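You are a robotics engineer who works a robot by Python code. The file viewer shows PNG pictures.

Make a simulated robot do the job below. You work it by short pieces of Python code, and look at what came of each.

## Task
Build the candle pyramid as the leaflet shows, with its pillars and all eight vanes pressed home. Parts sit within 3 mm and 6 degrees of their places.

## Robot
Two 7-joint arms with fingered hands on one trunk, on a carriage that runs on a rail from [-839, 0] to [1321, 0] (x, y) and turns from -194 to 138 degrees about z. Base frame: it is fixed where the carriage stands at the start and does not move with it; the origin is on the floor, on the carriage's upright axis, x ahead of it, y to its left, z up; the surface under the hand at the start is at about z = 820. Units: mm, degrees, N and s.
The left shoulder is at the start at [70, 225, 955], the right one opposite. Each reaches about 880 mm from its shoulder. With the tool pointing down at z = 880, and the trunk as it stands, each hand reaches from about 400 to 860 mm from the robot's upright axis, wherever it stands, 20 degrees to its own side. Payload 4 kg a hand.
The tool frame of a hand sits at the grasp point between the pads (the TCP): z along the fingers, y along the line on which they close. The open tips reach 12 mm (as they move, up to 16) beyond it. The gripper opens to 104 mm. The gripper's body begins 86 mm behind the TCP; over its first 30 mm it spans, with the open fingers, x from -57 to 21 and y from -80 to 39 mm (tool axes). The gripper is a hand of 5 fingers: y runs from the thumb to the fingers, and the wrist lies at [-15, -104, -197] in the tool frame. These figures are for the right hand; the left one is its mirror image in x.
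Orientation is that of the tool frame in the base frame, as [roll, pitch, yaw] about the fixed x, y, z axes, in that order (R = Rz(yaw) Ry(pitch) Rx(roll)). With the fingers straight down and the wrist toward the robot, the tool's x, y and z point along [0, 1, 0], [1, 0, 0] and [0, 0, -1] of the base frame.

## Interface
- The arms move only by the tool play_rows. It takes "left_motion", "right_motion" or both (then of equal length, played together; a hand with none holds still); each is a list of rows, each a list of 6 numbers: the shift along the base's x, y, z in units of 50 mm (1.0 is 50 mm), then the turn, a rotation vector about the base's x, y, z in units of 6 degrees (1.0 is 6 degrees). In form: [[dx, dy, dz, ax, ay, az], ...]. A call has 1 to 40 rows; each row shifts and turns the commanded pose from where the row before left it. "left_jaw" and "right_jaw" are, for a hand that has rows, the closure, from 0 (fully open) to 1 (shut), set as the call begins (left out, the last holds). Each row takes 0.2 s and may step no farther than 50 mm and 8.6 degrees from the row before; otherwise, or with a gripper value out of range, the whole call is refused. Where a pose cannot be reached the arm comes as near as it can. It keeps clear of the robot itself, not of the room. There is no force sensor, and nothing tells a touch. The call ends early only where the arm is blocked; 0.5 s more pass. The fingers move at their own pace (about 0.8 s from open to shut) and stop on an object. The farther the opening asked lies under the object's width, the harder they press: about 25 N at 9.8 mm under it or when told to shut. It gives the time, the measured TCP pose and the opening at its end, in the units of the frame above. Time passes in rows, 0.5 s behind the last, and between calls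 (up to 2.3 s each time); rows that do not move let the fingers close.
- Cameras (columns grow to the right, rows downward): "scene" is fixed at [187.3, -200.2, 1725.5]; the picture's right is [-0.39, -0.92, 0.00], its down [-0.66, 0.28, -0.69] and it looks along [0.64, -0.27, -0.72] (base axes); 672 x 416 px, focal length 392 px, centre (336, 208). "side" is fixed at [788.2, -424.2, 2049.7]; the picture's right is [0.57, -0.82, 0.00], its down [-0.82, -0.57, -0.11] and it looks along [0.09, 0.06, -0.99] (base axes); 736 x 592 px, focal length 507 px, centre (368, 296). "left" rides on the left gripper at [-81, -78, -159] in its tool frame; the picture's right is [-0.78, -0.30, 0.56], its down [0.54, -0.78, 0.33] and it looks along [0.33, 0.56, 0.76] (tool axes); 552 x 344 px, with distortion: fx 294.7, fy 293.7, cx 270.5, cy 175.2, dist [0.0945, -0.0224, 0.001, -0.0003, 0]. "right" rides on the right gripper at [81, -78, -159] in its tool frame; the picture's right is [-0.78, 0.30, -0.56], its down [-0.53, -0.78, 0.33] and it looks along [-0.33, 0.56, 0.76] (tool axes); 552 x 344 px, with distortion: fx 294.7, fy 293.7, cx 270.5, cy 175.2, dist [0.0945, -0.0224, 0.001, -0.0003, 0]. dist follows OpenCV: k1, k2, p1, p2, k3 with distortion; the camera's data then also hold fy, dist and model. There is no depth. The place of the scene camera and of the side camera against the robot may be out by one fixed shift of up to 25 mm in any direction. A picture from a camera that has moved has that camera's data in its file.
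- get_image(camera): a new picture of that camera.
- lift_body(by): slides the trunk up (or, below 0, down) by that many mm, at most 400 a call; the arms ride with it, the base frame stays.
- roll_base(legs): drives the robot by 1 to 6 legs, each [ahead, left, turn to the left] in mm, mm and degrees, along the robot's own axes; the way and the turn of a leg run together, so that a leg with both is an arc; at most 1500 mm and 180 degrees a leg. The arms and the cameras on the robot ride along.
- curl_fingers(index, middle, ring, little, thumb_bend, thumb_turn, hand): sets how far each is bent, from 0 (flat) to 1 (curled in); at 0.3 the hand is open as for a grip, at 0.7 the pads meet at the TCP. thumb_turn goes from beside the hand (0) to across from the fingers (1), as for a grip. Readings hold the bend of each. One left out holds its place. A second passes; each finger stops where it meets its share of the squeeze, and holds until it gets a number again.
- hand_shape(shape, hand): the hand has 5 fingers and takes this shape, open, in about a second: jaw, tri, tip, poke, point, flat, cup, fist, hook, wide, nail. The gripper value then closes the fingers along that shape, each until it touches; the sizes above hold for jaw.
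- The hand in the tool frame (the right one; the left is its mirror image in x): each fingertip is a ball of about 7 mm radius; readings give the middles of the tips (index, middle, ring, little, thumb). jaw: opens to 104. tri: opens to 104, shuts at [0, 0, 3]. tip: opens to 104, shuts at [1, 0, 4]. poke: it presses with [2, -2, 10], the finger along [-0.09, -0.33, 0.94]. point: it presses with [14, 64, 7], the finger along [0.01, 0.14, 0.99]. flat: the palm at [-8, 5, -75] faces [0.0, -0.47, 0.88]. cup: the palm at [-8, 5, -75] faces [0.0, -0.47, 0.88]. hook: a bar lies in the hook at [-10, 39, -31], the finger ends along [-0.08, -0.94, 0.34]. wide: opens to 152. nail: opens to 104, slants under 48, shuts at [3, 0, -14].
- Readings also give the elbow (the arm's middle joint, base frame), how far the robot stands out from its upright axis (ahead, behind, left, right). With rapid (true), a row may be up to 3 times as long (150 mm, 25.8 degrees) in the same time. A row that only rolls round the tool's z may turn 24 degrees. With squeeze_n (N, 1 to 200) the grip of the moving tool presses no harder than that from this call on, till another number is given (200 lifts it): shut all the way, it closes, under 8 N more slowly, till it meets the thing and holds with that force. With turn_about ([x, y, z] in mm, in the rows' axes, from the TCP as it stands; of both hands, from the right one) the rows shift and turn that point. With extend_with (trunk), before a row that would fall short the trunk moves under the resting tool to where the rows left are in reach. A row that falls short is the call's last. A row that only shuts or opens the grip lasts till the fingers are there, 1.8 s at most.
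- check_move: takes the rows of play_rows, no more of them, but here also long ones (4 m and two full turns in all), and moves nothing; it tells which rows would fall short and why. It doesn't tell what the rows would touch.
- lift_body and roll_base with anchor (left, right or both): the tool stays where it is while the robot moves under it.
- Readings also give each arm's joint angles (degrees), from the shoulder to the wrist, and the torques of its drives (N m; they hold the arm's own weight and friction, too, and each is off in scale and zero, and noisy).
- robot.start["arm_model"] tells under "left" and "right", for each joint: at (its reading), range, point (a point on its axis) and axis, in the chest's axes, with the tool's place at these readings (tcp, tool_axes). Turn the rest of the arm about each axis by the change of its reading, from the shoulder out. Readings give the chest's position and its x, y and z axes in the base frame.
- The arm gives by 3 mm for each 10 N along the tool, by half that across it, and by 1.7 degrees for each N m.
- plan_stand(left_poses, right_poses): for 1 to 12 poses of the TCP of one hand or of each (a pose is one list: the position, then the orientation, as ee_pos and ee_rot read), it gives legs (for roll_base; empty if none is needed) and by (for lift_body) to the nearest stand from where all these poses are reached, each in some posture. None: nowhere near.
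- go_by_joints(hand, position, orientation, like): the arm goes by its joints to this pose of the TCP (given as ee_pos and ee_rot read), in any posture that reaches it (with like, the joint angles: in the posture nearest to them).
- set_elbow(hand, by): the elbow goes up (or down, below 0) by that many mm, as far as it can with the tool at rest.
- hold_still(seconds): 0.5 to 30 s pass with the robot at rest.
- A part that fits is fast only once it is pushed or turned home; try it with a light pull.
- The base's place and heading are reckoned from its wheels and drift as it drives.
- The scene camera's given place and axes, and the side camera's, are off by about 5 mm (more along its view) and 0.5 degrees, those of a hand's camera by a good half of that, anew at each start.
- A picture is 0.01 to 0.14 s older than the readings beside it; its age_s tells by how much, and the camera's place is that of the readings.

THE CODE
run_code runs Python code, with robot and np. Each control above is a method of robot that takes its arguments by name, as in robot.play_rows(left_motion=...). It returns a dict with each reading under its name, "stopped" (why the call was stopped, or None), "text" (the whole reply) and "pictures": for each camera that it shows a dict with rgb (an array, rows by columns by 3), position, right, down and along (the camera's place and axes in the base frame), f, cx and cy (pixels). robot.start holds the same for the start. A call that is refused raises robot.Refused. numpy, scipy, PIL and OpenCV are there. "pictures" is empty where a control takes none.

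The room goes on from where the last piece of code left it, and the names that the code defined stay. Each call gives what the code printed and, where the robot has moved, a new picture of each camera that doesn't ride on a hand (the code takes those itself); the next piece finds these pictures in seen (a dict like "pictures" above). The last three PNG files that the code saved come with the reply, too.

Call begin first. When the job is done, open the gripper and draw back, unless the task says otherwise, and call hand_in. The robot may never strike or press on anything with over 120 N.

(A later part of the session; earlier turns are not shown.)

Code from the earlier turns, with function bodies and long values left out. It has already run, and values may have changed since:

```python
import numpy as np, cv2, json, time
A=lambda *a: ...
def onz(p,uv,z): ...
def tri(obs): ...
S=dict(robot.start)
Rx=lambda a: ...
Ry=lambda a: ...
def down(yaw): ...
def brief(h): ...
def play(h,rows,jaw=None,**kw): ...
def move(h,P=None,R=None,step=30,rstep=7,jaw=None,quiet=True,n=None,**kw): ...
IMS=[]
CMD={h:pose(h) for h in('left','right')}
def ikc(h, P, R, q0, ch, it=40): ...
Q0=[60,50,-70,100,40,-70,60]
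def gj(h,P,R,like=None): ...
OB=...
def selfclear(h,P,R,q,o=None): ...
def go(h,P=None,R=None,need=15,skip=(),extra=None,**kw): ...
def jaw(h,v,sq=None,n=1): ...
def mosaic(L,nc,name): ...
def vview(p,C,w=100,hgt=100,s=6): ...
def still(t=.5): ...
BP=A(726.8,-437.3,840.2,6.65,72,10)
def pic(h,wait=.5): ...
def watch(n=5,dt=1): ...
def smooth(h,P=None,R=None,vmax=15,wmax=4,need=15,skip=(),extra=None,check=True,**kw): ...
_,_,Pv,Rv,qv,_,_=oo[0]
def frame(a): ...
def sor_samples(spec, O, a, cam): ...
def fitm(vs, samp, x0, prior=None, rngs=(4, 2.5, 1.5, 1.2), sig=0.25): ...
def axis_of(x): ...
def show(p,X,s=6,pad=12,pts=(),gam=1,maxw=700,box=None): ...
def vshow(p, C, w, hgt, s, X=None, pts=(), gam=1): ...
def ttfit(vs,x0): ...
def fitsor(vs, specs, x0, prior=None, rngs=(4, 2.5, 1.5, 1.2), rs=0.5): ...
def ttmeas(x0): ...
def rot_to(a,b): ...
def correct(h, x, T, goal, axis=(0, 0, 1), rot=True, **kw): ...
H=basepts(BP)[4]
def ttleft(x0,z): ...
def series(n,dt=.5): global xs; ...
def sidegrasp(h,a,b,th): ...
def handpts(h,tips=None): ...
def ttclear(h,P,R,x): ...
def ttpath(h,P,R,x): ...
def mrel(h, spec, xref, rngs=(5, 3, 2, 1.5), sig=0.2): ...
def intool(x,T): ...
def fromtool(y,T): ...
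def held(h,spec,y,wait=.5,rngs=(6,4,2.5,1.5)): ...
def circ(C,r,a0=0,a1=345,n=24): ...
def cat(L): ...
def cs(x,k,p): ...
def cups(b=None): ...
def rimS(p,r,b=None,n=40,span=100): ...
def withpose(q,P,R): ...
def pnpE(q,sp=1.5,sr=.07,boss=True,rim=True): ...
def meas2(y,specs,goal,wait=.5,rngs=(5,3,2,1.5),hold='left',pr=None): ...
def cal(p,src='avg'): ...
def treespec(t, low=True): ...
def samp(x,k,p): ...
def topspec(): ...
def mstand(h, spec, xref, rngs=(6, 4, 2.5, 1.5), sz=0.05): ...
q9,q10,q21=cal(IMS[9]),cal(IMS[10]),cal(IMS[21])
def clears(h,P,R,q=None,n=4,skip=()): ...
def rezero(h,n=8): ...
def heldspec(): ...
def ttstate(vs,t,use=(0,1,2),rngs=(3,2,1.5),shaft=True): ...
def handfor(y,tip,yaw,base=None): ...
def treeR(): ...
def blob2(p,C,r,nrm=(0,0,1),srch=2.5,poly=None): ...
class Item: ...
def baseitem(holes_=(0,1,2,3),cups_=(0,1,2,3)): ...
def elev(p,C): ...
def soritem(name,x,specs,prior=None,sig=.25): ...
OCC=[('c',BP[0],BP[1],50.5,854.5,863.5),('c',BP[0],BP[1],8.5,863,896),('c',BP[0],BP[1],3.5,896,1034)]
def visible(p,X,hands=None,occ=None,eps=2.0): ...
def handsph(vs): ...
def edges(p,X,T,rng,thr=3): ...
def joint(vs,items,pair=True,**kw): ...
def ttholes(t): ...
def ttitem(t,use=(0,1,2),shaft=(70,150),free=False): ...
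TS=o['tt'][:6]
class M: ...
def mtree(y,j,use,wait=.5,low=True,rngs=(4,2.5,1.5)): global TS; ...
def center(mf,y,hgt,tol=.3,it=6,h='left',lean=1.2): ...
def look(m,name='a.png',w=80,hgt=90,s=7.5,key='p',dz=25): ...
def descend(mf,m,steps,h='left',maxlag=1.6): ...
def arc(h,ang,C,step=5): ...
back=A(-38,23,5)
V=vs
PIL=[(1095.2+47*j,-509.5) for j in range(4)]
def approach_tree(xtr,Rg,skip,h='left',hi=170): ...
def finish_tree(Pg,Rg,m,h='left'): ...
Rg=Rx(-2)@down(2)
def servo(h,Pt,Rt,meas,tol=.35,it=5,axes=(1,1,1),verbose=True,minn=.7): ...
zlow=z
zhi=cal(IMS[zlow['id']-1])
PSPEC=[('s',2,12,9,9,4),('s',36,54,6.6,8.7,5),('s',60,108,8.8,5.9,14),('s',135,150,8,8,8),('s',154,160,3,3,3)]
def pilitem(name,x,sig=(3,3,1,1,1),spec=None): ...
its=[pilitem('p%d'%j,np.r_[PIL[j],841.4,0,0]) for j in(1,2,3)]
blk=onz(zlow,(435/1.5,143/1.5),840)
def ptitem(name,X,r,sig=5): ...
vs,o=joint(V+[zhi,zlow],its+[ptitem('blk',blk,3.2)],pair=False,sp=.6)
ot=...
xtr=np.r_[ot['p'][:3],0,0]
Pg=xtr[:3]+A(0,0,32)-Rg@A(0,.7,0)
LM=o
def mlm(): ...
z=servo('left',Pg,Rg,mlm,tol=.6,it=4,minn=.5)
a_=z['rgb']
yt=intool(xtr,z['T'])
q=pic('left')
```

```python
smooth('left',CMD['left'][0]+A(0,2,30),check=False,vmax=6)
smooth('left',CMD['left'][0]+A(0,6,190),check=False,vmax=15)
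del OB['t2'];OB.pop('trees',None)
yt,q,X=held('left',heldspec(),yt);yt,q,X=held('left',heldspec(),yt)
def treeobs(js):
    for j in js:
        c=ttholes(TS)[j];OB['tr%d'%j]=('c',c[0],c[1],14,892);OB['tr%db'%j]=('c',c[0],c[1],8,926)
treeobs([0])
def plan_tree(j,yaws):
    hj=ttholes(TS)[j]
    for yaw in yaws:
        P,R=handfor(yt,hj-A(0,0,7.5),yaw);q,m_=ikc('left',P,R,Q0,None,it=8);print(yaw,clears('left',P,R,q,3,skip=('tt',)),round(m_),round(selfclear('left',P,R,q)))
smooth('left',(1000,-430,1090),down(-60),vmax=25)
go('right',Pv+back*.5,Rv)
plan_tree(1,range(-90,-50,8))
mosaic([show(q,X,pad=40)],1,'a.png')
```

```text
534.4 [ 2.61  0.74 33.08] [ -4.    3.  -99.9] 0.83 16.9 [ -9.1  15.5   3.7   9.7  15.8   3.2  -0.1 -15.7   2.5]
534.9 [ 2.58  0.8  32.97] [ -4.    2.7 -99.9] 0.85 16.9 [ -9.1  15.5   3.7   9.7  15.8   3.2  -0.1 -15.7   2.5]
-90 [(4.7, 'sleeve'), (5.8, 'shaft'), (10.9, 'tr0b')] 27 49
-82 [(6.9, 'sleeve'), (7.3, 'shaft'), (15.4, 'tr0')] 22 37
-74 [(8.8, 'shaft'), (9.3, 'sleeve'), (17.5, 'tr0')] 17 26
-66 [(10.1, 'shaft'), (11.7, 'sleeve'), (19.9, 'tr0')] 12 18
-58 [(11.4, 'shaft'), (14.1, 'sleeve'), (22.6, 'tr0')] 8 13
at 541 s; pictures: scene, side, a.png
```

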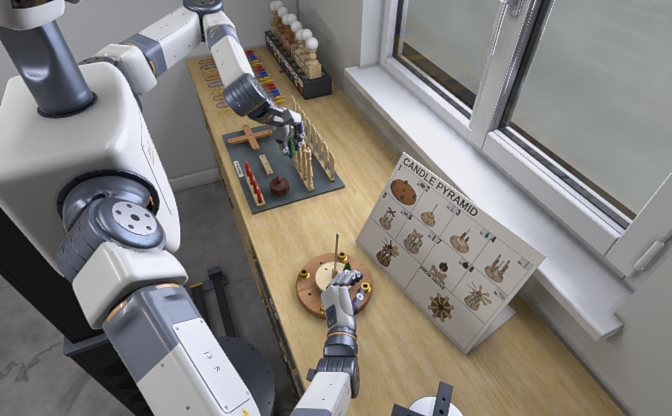

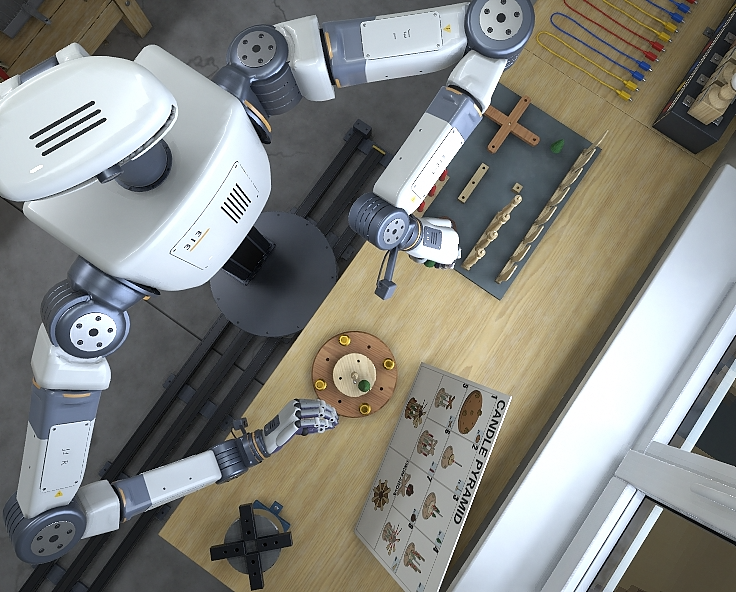

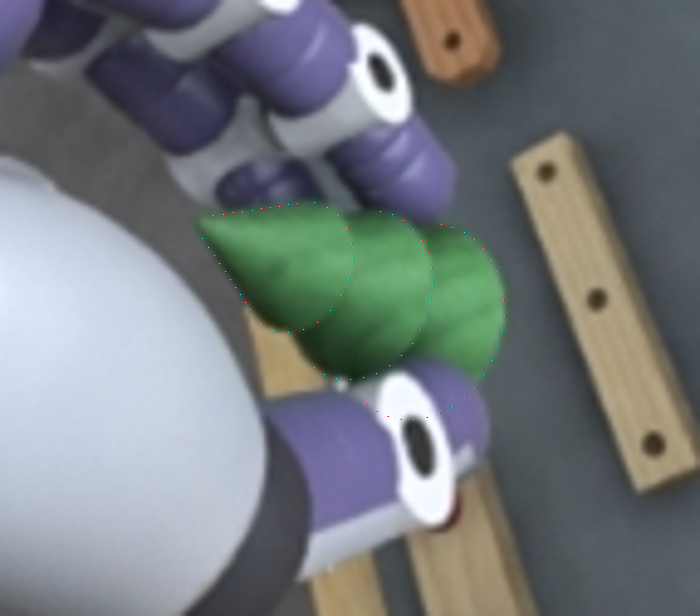

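```python
def updocc(js):
    global OCC
    OCC=[('c',BP[0],BP[1],50.5,854.5,863.5),('c',BP[0],BP[1],8.5,863,896),('c',BP[0],BP[1],3.5,896,1034)]
    for j in js:
        c=ttholes(TS)[j];OCC+=[('c',c[0],c[1],13,873,890),('c',c[0],c[1],10,890,915),('c',c[0],c[1],6.5,863,873)]
def bring_tree(j,yaw,placed,use):
    global yt
    updocc(placed);hj=ttholes(TS)[j];u=(hj-H)*A(1,1,0);u/=np.linalg.norm(u)
    P,R=handfor(yt,hj+A(0,0,14),yaw)
    smooth('left',P+u*80+A(0,0,60),R,need=10,vmax=25)
    smooth('left',P+u*25,R,need=8,vmax=12)
    m=mtree(yt,j,(j,)+use,rngs=(6,4,2.5,1.5));m=mtree(m.y,j,(j,)+use)
    return m
m=bring_tree(1,-76,[0],(2,));print(m.o['inl']);look(m,w=110,hgt=110,s=5.5)
```

```text
e [21.9   9.4  14.58] lean [ 2.23 -1.96] tt [  -1.05   -4.04 -101.54] inl 0.6 0.69 ([0, 1], 0.03) y [ 1.71 -0.26 32.15] gap 16.5
e [21.89  9.45 14.56] lean [ 2.12 -1.95] tt [  -1.1    -3.97 -101.54] inl 0.58 0.69 ([0, 1], 0.06) y [ 1.72 -0.28 32.1 ] gap 16.5
{'r.base': 0.4, 'r.base.b': ([1, 2], 0.3), 'l.base': 0.7, 'l.base.b': ([1, 2], 0.13), 'r.tt': 0.64, 'r.tt.b': ([0, 1], 0.5), 'l.tt': 0.8, 'l.tt.b': ([0, 1], 0.06), 'r.p': 0.58, 'l.p': 0.69}
at 548 s; pictures: scene, side, a.png
```

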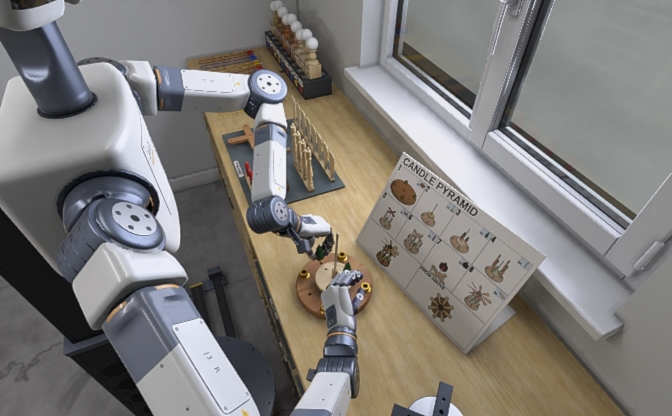

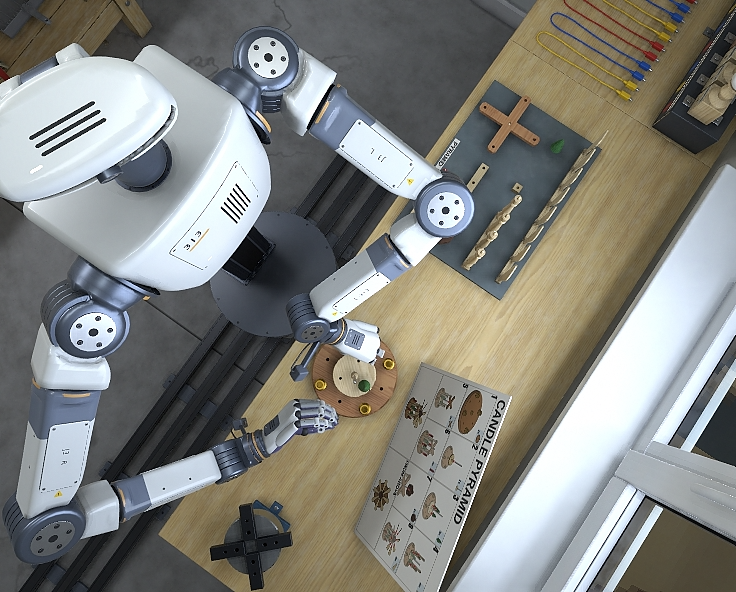

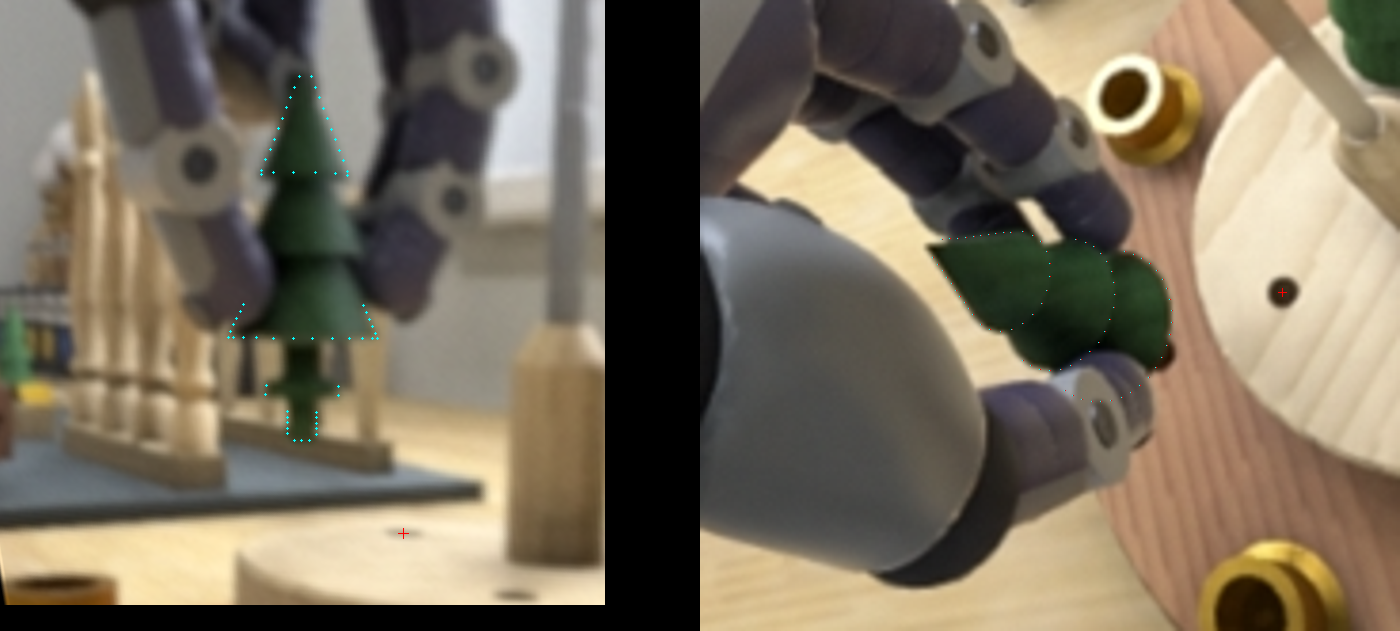

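```python
correct('left',m.x,m.T,m.goal+A(0,0,7),axis=(0,-.015,1),vmax=6)
mf=lambda y:mtree(y,1,(2,))
m=center(mf,m.y,1.5,lean=3);look(m,'a.png')
assert np.linalg.norm(m.e[:2])<.6
m=descend(lambda y:mtree(y,1,(2,),low=False),m,[4.5,2.5,2,1.2,1],maxlag=1.1);look(m,'b.png')
```

```text
e [0.73 0.43 6.67] lean [ 0.01 -0.93] tt [  -0.9    -4.26 -101.48] inl 0.57 0.72 ([0], 0.06) y [ 1.85 -0.14 32.05] gap 16.5
e [-0.43 -0.3   0.38] lean [ 0.74 -1.13] tt [  -0.94   -4.19 -101.5 ] inl 0.57 0.68 ([0], 0.07) y [ 1.85 -0.09 32.63] gap 17.5
e [-0.89  0.43  2.43] lean [-1.07 -1.27] tt [  -0.91   -4.09 -101.53] inl 0.54 0.68 ([0], 0.04) y [ 1.65 -0.82 31.74] gap 18.1
e [ 0.29 -0.23  0.3 ] lean [ 0.02 -1.57] tt [  -0.89   -4.2  -101.48] inl 0.66 0.63 ([0], 0.05) y [ 1.79 -0.58 32.73] gap 18.1
left pos [ 755.8 -428.4  896.4] rot [177.7   1.5  14.1] gap 18.1 q [  74.    0. -116.  102.   34.  -92.  129.] err [-1.56 -1.51 -2.27] [-0.28  0.23  0.17]
e [-0.91  0.54  2.14] lean [-0.62 -1.79] tt [  -0.87   -4.19 -101.55] inl 0.6 0.67 ([0], 0.06) y [ 1.56 -0.99 31.7 ] gap 18.1
e [-0.01  0.11  2.14] lean [-0.79 -1.44] tt [  -0.96   -4.1  -101.56] inl 0.6 0.71 ([0], 0.07) y [ 1.65 -0.8  31.82] gap 18.1
e [ 0.19 -0.47 -2.85] lean [-0.86 -2.06] tt [  -0.69   -4.24 -102.41] inl 0.52 0.68 ([0], 0.04) y [ 2.28 -0.68 32.3 ] gap 18.1
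   lag -0.48
e [ 0.26 -0.47 -5.04] lean [-0.97 -1.85] tt [  -0.41   -4.26 -102.43] inl 0.6 0.69 ([0], 0.05) y [ 2.33 -0.58 32.34] gap 18.1
   lag -0.17
e [ 0.32 -0.1  -7.37] lean [-1.51  0.19] tt [   0.1    -4.21 -102.55] inl 0.56 0.64 ([0], 0.1) y [ 2.16 -0.03 32.7 ] gap 16.9
   lag -0.50
e [-0.14 -0.59 -7.53] lean [-1.37 -0.08] tt [   2.23   -2.42 -102.4 ] inl 0.63 0.63 ([0], 0.07) y [ 2.17 -0.1  32.77] gap 16.9
   lag 0.53
e [-0.48 -0.33 -7.83] lean [ 0.42 -2.16] tt [   4.18   -1.32 -102.1 ] inl 0.54 0.63 ([0], 0.36) y [ 2.13 -0.37 32.98] gap 16.4
   lag 1.23
at 562 s; pictures: scene, side, a.png, b.png
```

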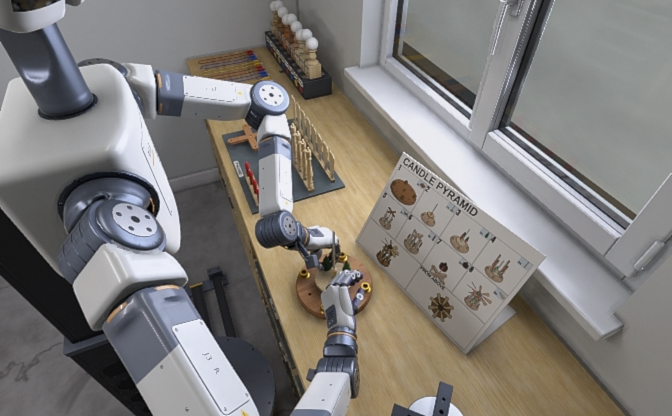

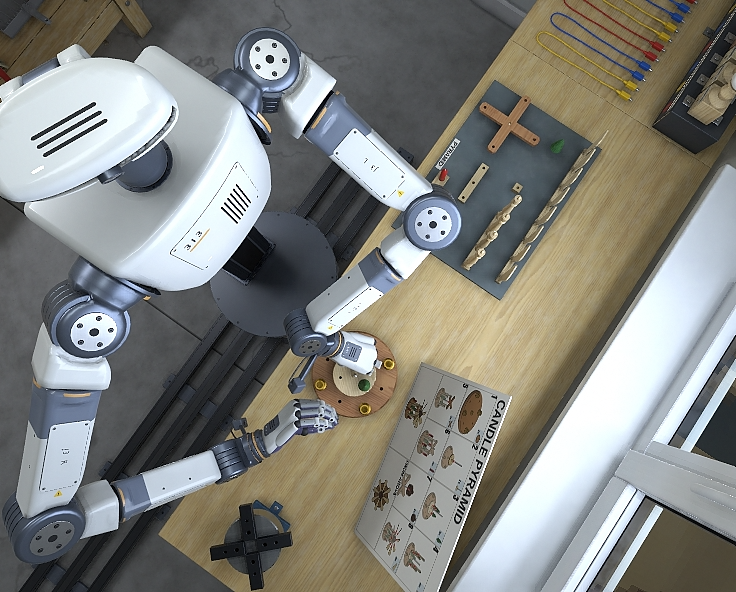

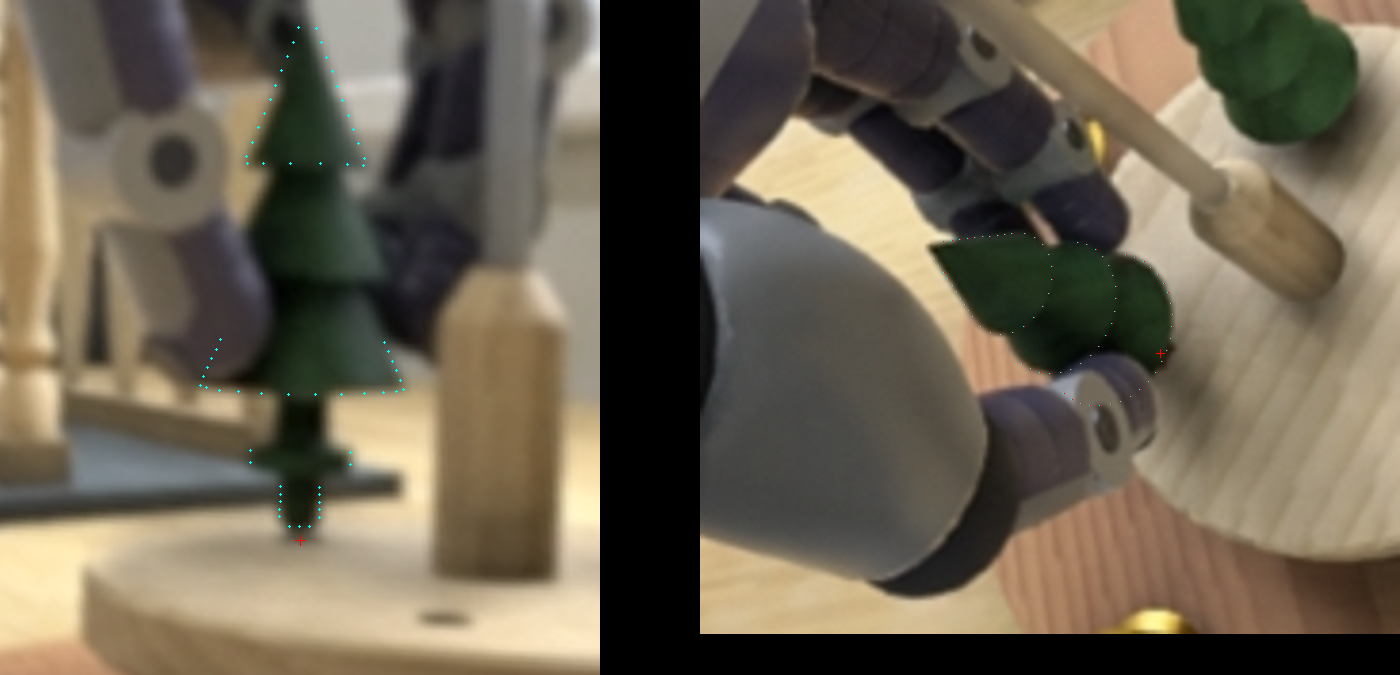

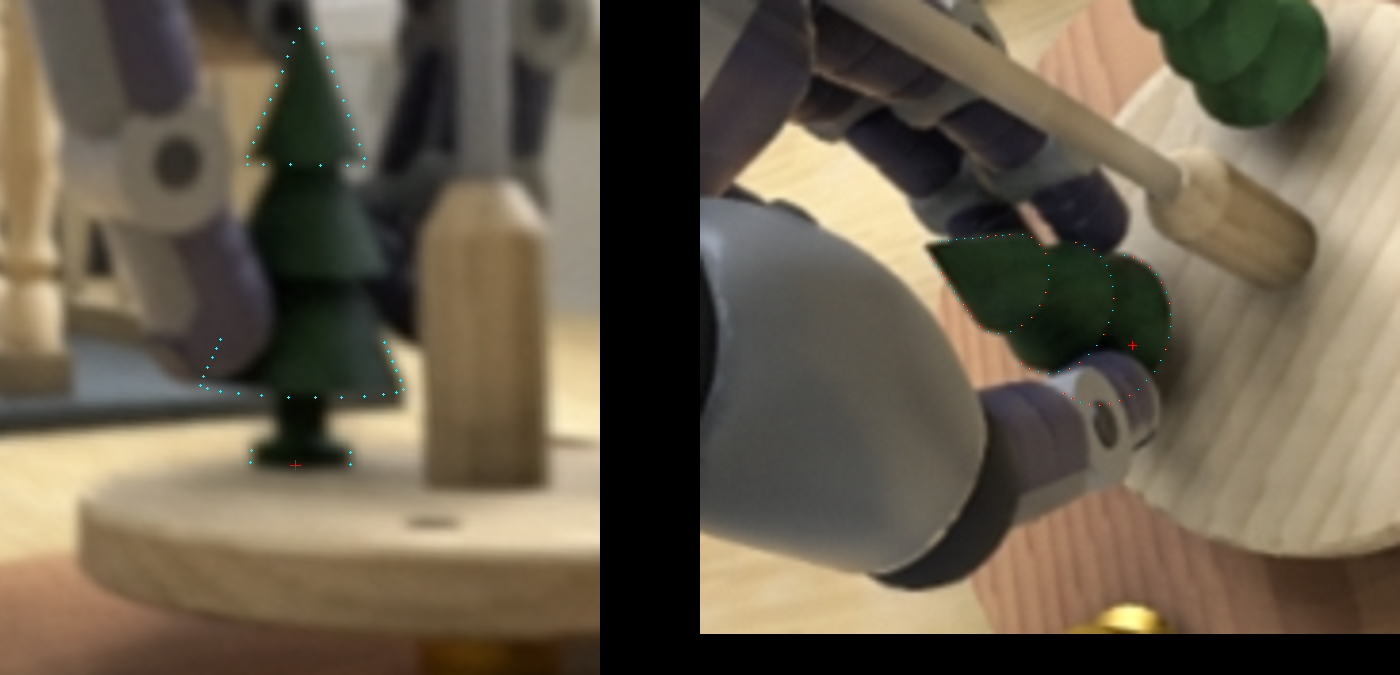

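```python
move('left',CMD['left'][0]+A(0,0,1.2),n=2)
go('right',Pv+back,Rv)
for k in list(OB):
    if k.startswith('tr'):del OB[k]
still();zl=pnpE(pic('left',0));Cc=H+(CMD['left'][0]-zl['T'][0])
rows,L=arc('left',-117,Cc,step=4);t=robot.check_move(left_motion=[[float(v) for v in r] for r in rows])['text'];print(t[:200]);assert t.startswith('every')
for part in(-39,-39,-39):
    rows,L=arc('left',part,Cc,step=4);play('left',rows);TS[5]+=part
    still();zl=pnpE(pic('left',0));Cc=H+(CMD['left'][0]-zl['T'][0]);print(brief('left'),'radius',np.linalg.norm((zl['T'][0]-H)[:2]).round(1),zl['T'][0][2].round(1),zl['js'])
updocc([0]);TS[3:5]=0
m=mtree(m.y,1,(2,),low=False,rngs=(6,4,2.5,1.5))
def release_tree():
    move('left',CMD['left'][0]+A(0,0,-1.5),n=2);move('left',CMD['left'][0]+A(0,0,1.),n=2)
    jaw('left',.62)
    out=CMD['left'][1][:,0]*1.;out[2]=0
    smooth('left',CMD['left'][0]+out*5+A(0,0,20),check=False,vmax=6)
    smooth('left',CMD['left'][0]+out*12+A(0,0,40),check=False,vmax=10)
    smooth('left',CMD['left'][0]+A(0,0,130),need=5,vmax=20)
release_tree()
zr=pnpE(pic('right'));mosaic([vshow(zr,H+A(0,0,40),130,110,6,None,ttholes(TS))],1,'a.png')
go('left',(860,-470,1220))
q,m_=ikc('left',A(1000,-470,1220),down(-95),Q0,None);gj('left',A(1000,-470,1220),down(-95),q)
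```

```text
every row is in reach
left fingertips at the last pose, as now bent (base frame): [[709.0, -456.0, 885.0], [704.0, -475.0, 885.0], [723.0, -496.0, 952.0], [721.0, -508.0, 957.0], [738.0, -472.0, 885.0
left pos [ 757.  -449.7  888.1] rot [177.9   1.3 -25. ] gap 16.0 q [  74.   13. -116.  105.   22.  -61.   95.] radius 32.1 888.3 ([0, 1, 2], [1, 2, 5])
left pos [ 742.1 -464.4  888.4] rot [177.8   1.3 -63.9] gap 16.6 q [  86.   11. -129.   95.   37.  -20.   63.] radius 31.3 888.0 ([1, 2], [1, 2, 3, 4, 6])
left pos [ 722.6 -468.1  887.8] rot [ 177.9    1.4 -102.9] gap 15.2 q [  95.   -6. -147.   74.   15.   26.   73.] radius 31.8 888.5 ([0, 1, 2, 3], [0, 1, 4])
e [ 0.21  0.77 -7.14] lean [-1.15 -1.32] tt [  -3.78   -1.33 -217.89] inl 0.33 0.73 ([0], 0.06) y [ 1.56 -0.13 32.98] gap 15.2
left pos [1000.9 -470.1 1220. ] rot [-179.9   -0.1   -5.3] gap 38.9 q [114.  57. -96. 130.  75. -78.  69.] None elbow [1321.7, -252.6, 1399.4]
at 590 s; pictures: scene, side, a.png
```

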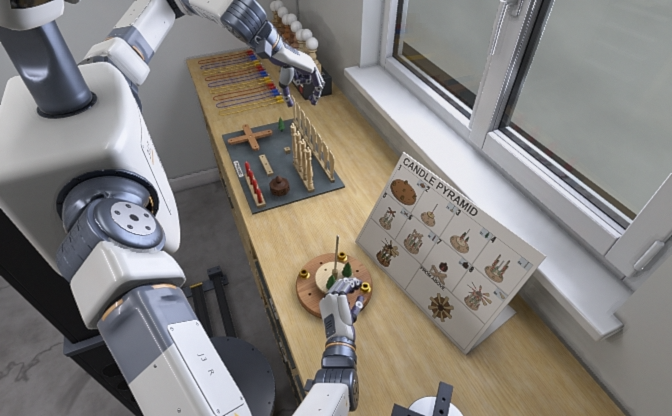

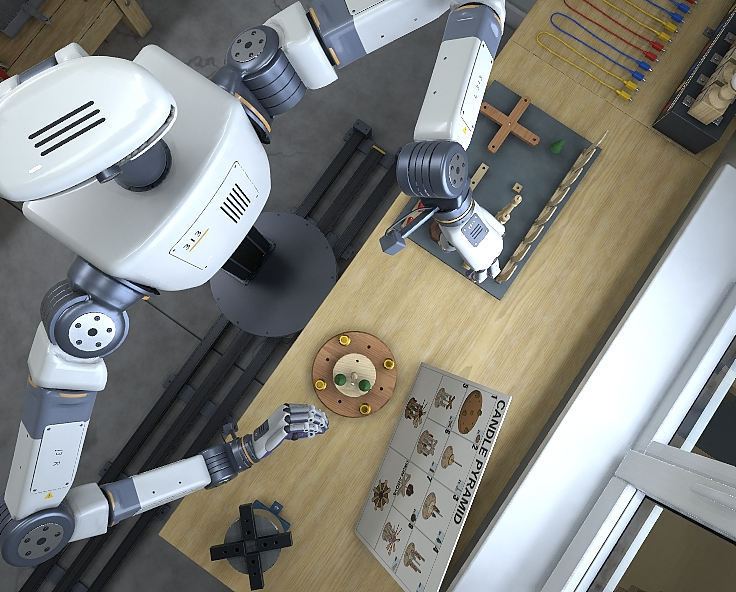

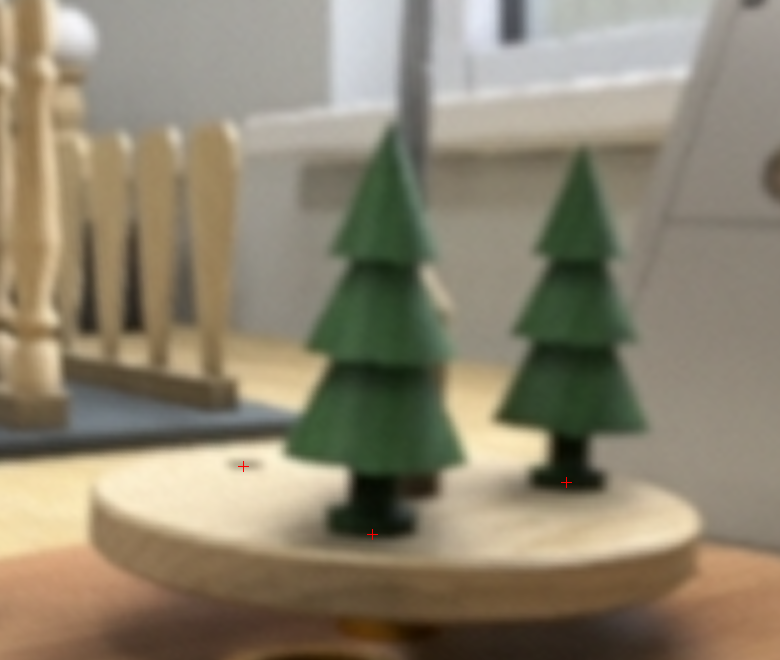

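```python
V=[]
for P,R in[((1440,-500,1000),down(-60)),((1400,-520,980),Ry(-20)@down(-30)),((1450,-420,980),Rx(-15)@down(-80))]:
    try:
        if not V: go('left',(P[0],P[1],1100),R)
        go('left',P,R,need=15)
    except RuntimeError as e: print(str(e)[:200]);continue
    V.append(pic('left'));print(brief('left'))
mosaic([cv2.resize(q['rgb'],None,fx=1.4,fy=1.4,interpolation=cv2.INTER_CUBIC) for q in V],2,'a.png')
```

```text
left pos [1440.2 -500.8  999.8] rot [180.   -0.1  30. ] gap 38.9 q [  83.   86. -103.   88.   62.  -41.   48.]
left pos [1399.8 -521.6  979.8] rot [162.2  -9.8  61.6] gap 38.9 q [  77.   70. -106.   95.   26.  -78.  103.]
left pos [1450.  -422.4  979. ] rot [165.1   2.5   9.7] gap 38.9 q [ 54. 101. -93.  94.  32.   2.  65.]
at 601 s; pictures: scene, side, a.png
```

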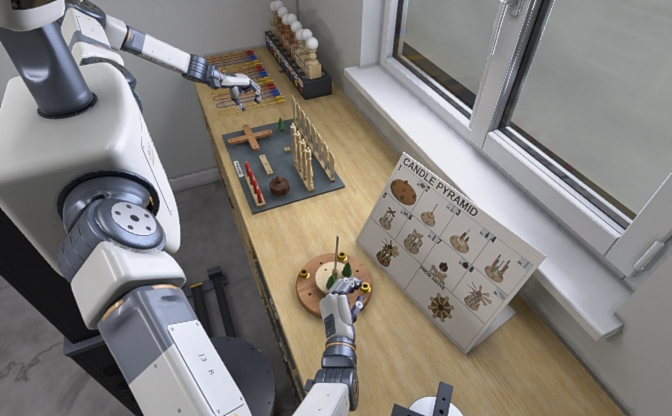

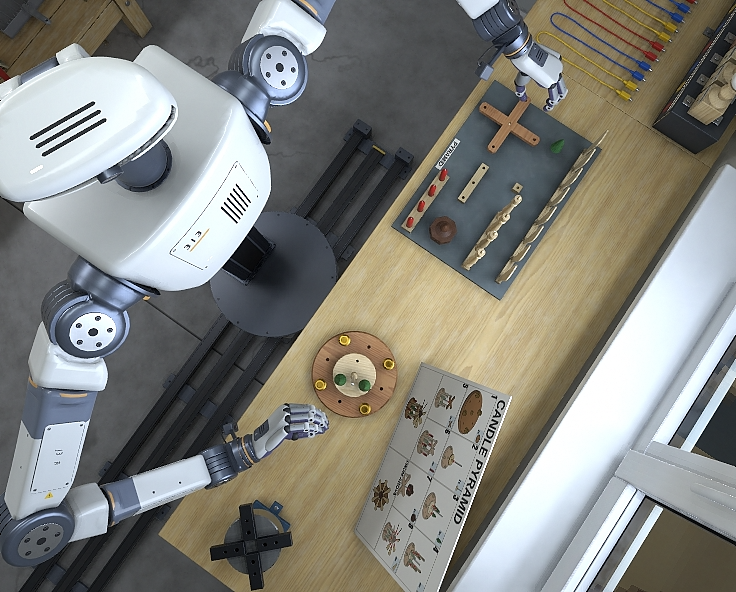

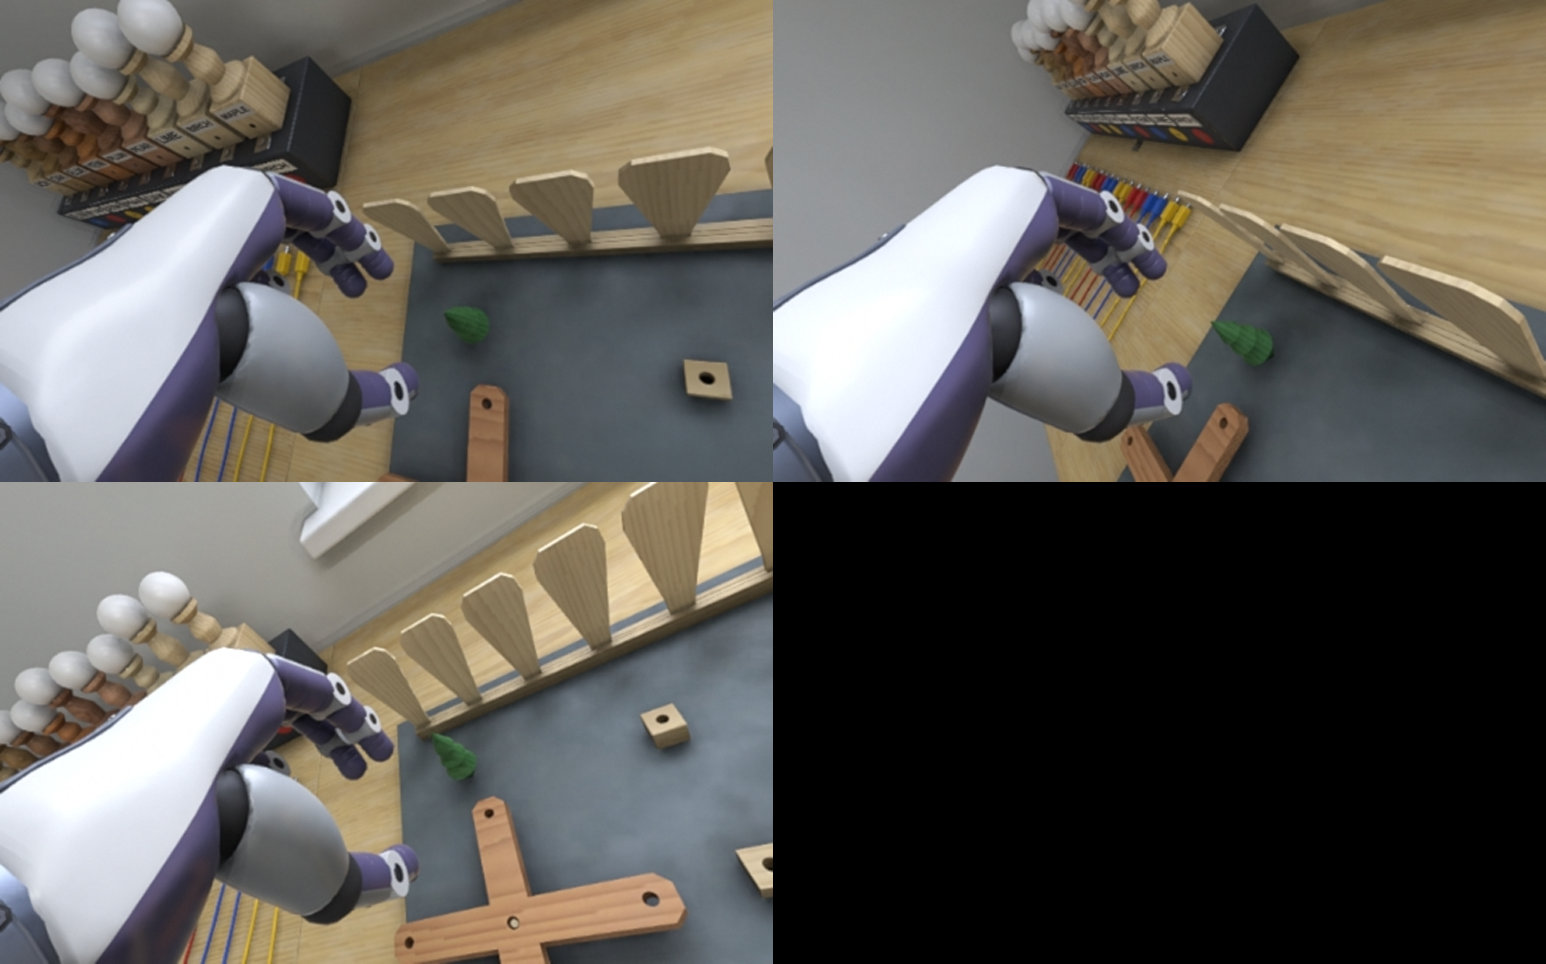

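```python
X2,e=tri([(V[0],A(444,317)/1.4),(V[1],A(1211-773,322)/1.4),(V[2],A(434,734-482)/1.4)]);print(X2,e)
vs,o=joint(V,[soritem('p',np.r_[X2[:2],829,0,0],lambda p:topspec(),lambda x:np.r_[x[3:5]/.1,(x[2]-829)/1])],pair=False,sp=.5);xtr=np.r_[o['p'][:3],0,0];print(xtr,o['inl'],o['D'][:,:3]);V3=vs
hc,e=tri([(vs[0],A(487,404)/1.4),(vs[1],A(1223-773,423)/1.4),(vs[2],A(489,813-482)/1.4)]);print(hc,e)
print(onz(vs[2],A([(513,923-482),(651,899-482),(409,942-482)])/1.4,hc[2]))
print('vane7',*tri([(vs[0],A(399,200)/1.4),(vs[2],A(381,648-482)/1.4)]))
cc=onz(vs[2],A(513,923-482)/1.4,hc[2]);OB['cross']=('c',cc[0],cc[1],86,hc[2]+1);OB['t3']=('c',xtr[0],xtr[1],14,899)
Pg=xtr[:3]+A(0,0,32)
for yaw in range(-70,11,10):
    R=down(yaw);q,m_=ikc('left',Pg,R,S['left_joint angles'],None,it=8);print(yaw,clears('left',Pg,R,q,3,skip=('t3','mat','table')),round(m_),q.round())
```

```text
[1457.39 -524.62  896.54] [array([ 1.3, -2.1]), array([-0.6,  1.8]), array([-1.4,  0.6])]
[1458.61 -526.51  829.17    0.      0.  ] {'l.p': 0.93} [[-0.21 -0.14 -0.08]
 [-0.11 -0.19  0.2 ]
 [ 0.86  0.75 -0.15]]
[1441.34 -471.1   854.88] [array([-0.2, -0.2]), array([-0. ,  0.2]), array([0.1, 0. ])]
[[1441.59 -399.05  854.88]
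 [1369.67 -399.27  854.88]
 [1513.24 -399.58  854.88]]
vane7 [1474.41 -593.41  942.87] [array([1.9, 0.2]), array([-1.6,  0. ])]
-70 [(5.8, 'vl7'), (5.9, 'vl6'), (6.7, 'cross')] 59 [ 37.  69. -63.  61.  75. -25.  16.]
-60 [(8.0, 'vl6'), (8.5, 'cross'), (9.9, 'v6')] 62 [ 35.  69. -59.  64.  57. -30.  40.]
-50 [(11.3, 'cross'), (12.8, 'vl7'), (13.2, 'v7')] 64 [ 40.  69. -67.  66.  48. -35.  60.]
-40 [(14.5, 'vl7'), (15.0, 'cross'), (16.8, 'v7')] 65 [ 47.  68. -76.  67.  44. -41.  75.]
-30 [(19.3, 'vl7'), (19.4, 'cross'), (22.0, 'v7')] 64 [ 51.  66. -81.  66.  42. -48.  86.]
-20 [(24.3, 'cross'), (25.3, 'vl7'), (27.9, 'v7')] 61 [ 55.  64. -85.  64.  44. -54.  95.]
-10 [(29.3, 'cross'), (32.2, 'vl7'), (33.4, 'v7')] 55 [ 58.  61. -88.  61.  46. -60. 102.]
0 [(33.1, 'cross'), (38.8, 'v7'), (39.6, 'vl7')] 49 [ 60.  58. -90.  57.  49. -66. 108.]
10 [(28.1, 'cross'), (37.7, 'v6'), (39.8, 'v5')] 45 [ 61.  54. -91.  51.  53. -70. 113.]
at 601 s; pictures: none, as the robot has not moved
```

```python
Rg=down(-30)
Pg,mm,z=approach_tree(xtr,Rg,('t3','mat','table'),hi=140)
z=finish_tree(Pg,Rg,mm);a_=show(z['q'],z['X'],pad=40)
assert z['n']>.7 and np.linalg.norm(z['T'][0]-Pg)<1.6
yt=intool(xtr,z['T'])
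jaw('left',.72,sq=7);jaw('left',1,sq=7);still(1);jaw('left',1,sq=10);yt,q,X=held('left',heldspec(),yt,1)
smooth('left',CMD['left'][0]+A(0,0,20),check=False,vmax=5)
for k in range(2): yt,q,X=held('left',heldspec(),yt,1)
mosaic([a_,show(q,X,pad=40)],2,'a.png')
```

```text
left pos [1459.3 -526.8 1000.8] rot [179.9   0.   60. ] gap 38.9 q [ 56.  76. -69.  81.  47. -64.  76.] err [ 1.3  -0.64 -0.37] [-0.05 -0.09 -0.  ]
((np.float64(19.1), 'cross'), np.float64(685.2))
servo 0 [-0.88  1.    0.42] [0.1  0.   0.09] 1.0
servo 1 [-0.73  1.07  0.39] [0.1 0.  0.1] 0.95
servo 2 [ 0.13 -0.12 -0.58] [0.06 0.   0.12] 0.95
servo 0 [ 0.4  -1.21 -0.66] [0.05 0.04 0.07] 0.95
servo 1 [-0.    0.05 -0.  ] [0.09 0.05 0.12] 0.95
servo 0 [-0.08  0.07 -0.09] [0.07 0.05 0.16] 0.93
servo 0 [ 0.33  0.17 -0.41] [0.07 0.04 0.08] 0.97
620.5 [-1.02  0.16 33.74] [  3.2   4.6 -99.8] 0.83 18.5 [ -7.8  15.5   4.5   8.3  15.4   4.7  -0.5 -15.9   1.7]
623.2 [ 0.31  0.03 33.72] [  -0.4    2.7 -100. ] 0.78 17.1 [ -8.3  14.6   4.1   9.   13.8   4.1   0.  -17.4   3.2]
624.2 [ 0.31  0.08 33.89] [  -0.2    2.7 -100. ] 0.79 17.1 [ -8.3  14.6   4.1   9.   13.8   4.1   0.  -17.4   3.2]
at 624 s; pictures: scene, side, a.png
```

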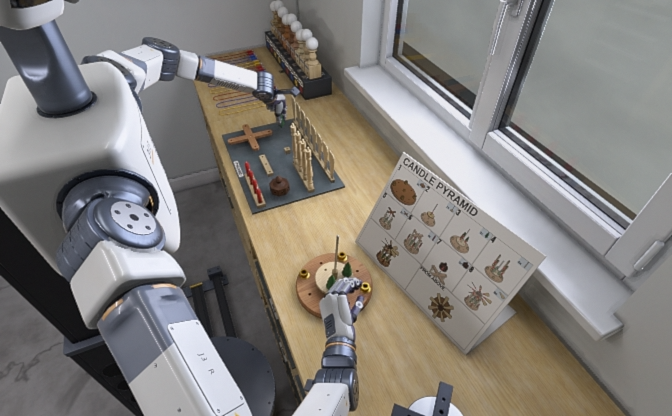

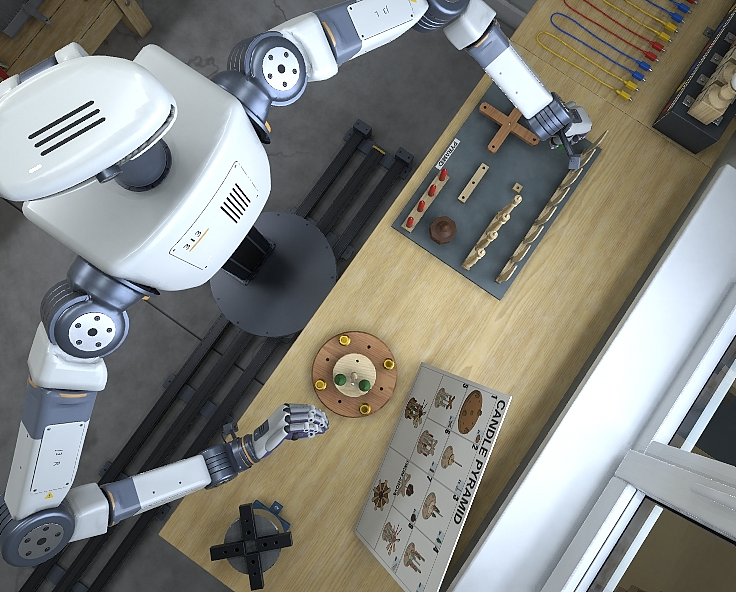

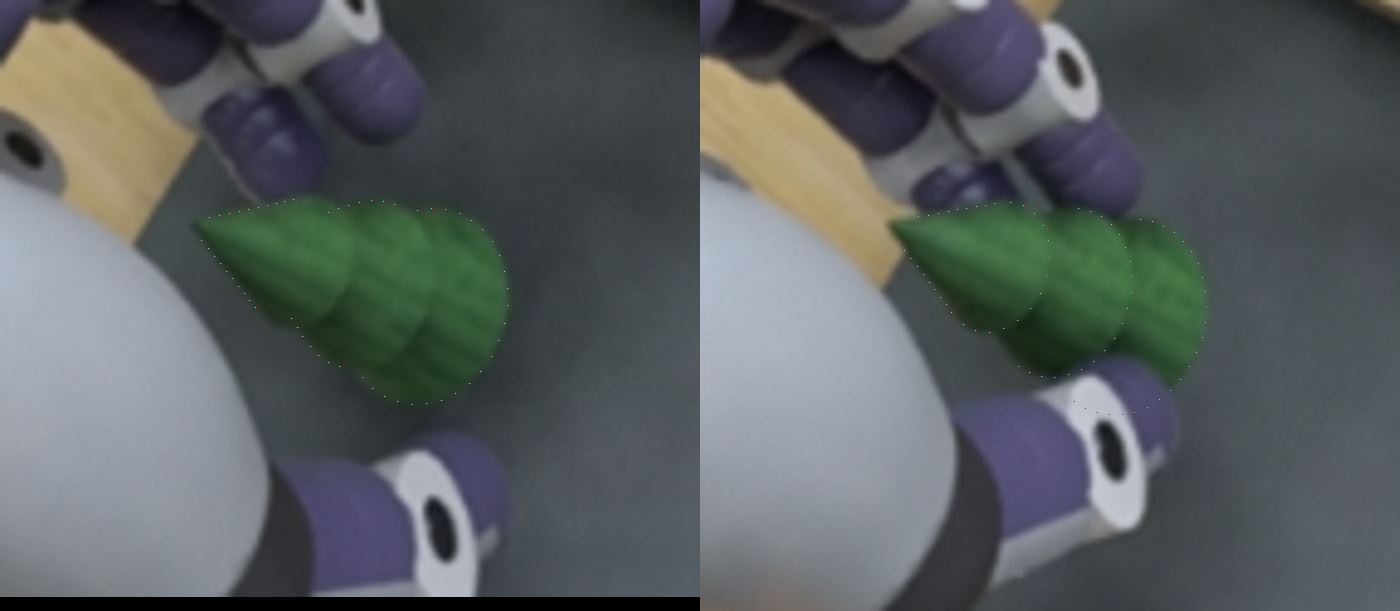

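```python
del OB['t3']
smooth('left',CMD['left'][0]+A(0,10,200),check=False,vmax=20)
smooth('left',(1000,-430,1090),down(-65),vmax=25)
go('right',Pv+back*.5,Rv)
treeobs([0,1]);plan_tree(2,range(-84,-60,8))
m=bring_tree(2,-73,[0,1],());print(m.o['inl']);look(m,w=110,hgt=110,s=5.5)
```

```text
-84 [(2.8, 'shaft'), (6.8, 'sleeve'), (12.5, 'tr1b')] 22 34
-76 [(4.4, 'shaft'), (9.0, 'sleeve'), (17.2, 'tr1b')] 17 23
-68 [(6.0, 'shaft'), (11.3, 'sleeve'), (20.0, 'tr1')] 12 13
e [21.05  9.59 15.11] lean [3.39 0.78] tt [  -3.92   -3.16 -217.96] inl 0.6 0.64 ([0], 0.01) y [-1.29 -0.14 33.24] gap 16.1
e [21.17  9.53 15.12] lean [3.48 0.75] tt [  -3.89   -3.14 -217.99] inl 0.6 0.59 ([0], 0.03) y [-1.26 -0.11 33.34] gap 16.1
{'r.base': 0.41, 'r.base.b': ([1, 2], 0.19), 'l.base': 0.66, 'l.base.b': ([1, 2], 0.17), 'r.tt': 0.5, 'r.tt.b': ([0], 0.16), 'l.tt': 0.83, 'l.tt.b': ([0], 0.03), 'r.p': 0.6, 'l.p': 0.59}
at 642 s; pictures: scene, side, a.png
```

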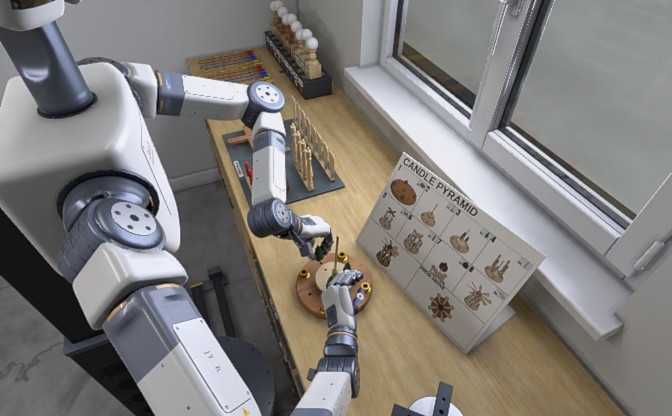

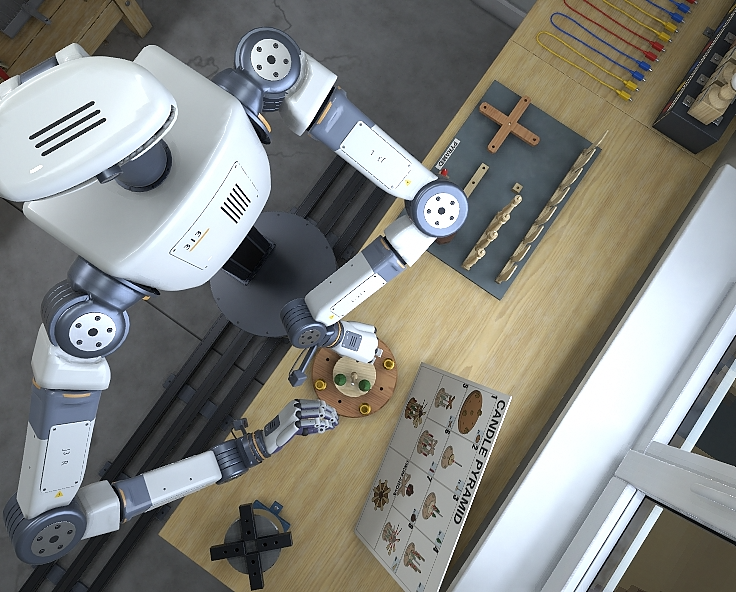

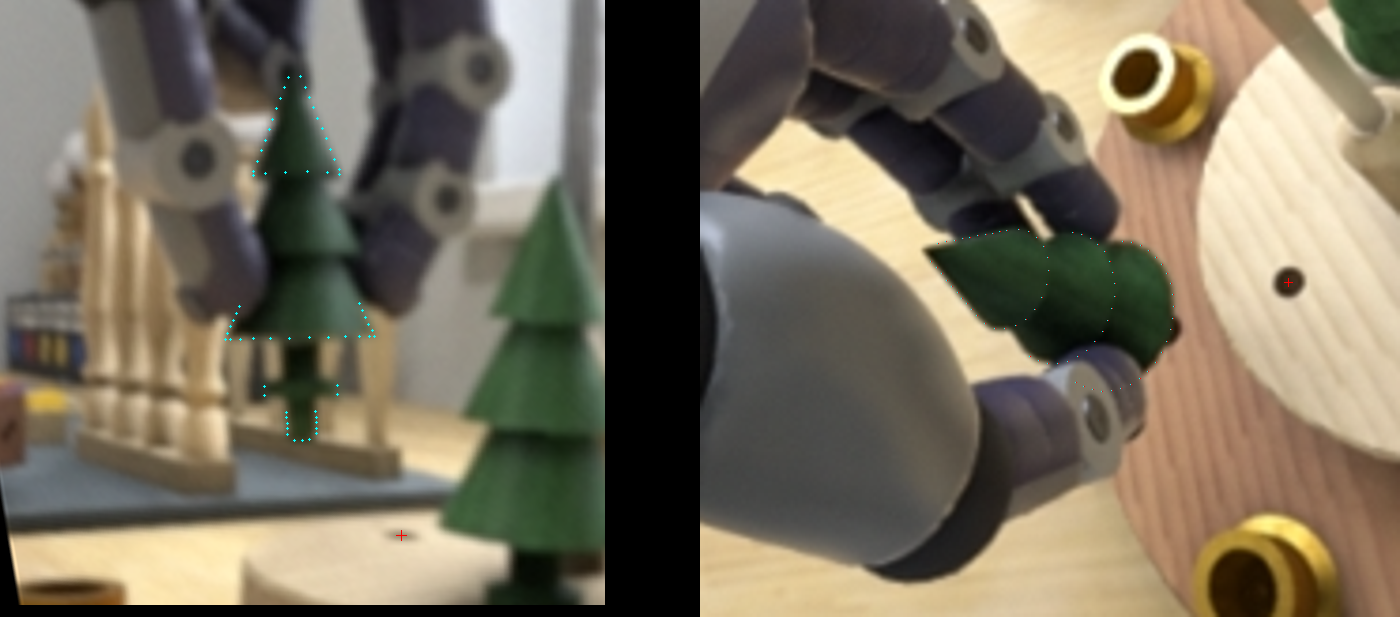

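```python
_ttitem=ttitem;SPIN=[None]
def ttitem(t,use=(0,1,2),shaft=(70,150),free=False):
    I=_ttitem(t,use,shaft,free);pr=I.prior
    if SPIN[0] is not None: I.prior=lambda x:np.r_[pr(x),(x[5]-SPIN[0])/.15]
    return I
SPIN[0]=TS[5]
correct('left',m.x,m.T,m.goal+A(0,0,7),axis=(.005,-.008,1),vmax=6)
m=center(lambda y:mtree(y,2,()),m.y,1.8,lean=3,tol=.4);look(m,'a.png')
assert np.linalg.norm(m.e[:2])<.6
m=descend(lambda y:mtree(y,2,(),low=False),m,[4.5,2.5,2,1.2,1,1],maxlag=1.1);look(m,'b.png')
```

```text
e [ 0.87 -0.49  6.42] lean [-1.14 -0.22] tt [  -3.91   -3.03 -217.99] inl 0.51 0.65 None y [-0.54  0.41 33.74] gap 17.1
e [ 0.46 -0.5   1.95] lean [-2.02 -0.48] tt [  -4.66   -2.52 -217.99] inl 0.43 0.65 None y [-0.78 -0.07 32.79] gap 17.1
e [-0.47 -0.03  1.94] lean [-2.21 -0.48] tt [  -4.75   -2.41 -217.99] inl 0.42 0.67 None y [-0.78 -0.08 32.7 ] gap 17.1
e [0.04 0.84 2.13] lean [-1.39 -0.43] tt [  -4.13   -2.99 -217.99] inl 0.45 0.64 None y [-0.69  0.11 33.35] gap 17.1
e [-0.47 -0.18  2.15] lean [-1.27 -0.46] tt [  -4.07   -3.08 -217.99] inl 0.42 0.67 None y [-0.71  0.18 33.35] gap 17.0
e [ 0.87 -0.79  0.41] lean [-1.64 -0.34] tt [  -4.91   -2.42 -217.99] inl 0.46 0.64 None y [-0.66  0.27 33.39] gap 17.0
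Traceback (most recent call last):
  File "code101", line 10, in <module>
    assert np.linalg.norm(m.e[:2])<.6
           ^^^^^^^^^^^^^^^^^^^^^^^^^^
AssertionError
at 650 s; pictures: scene, side, a.png
```

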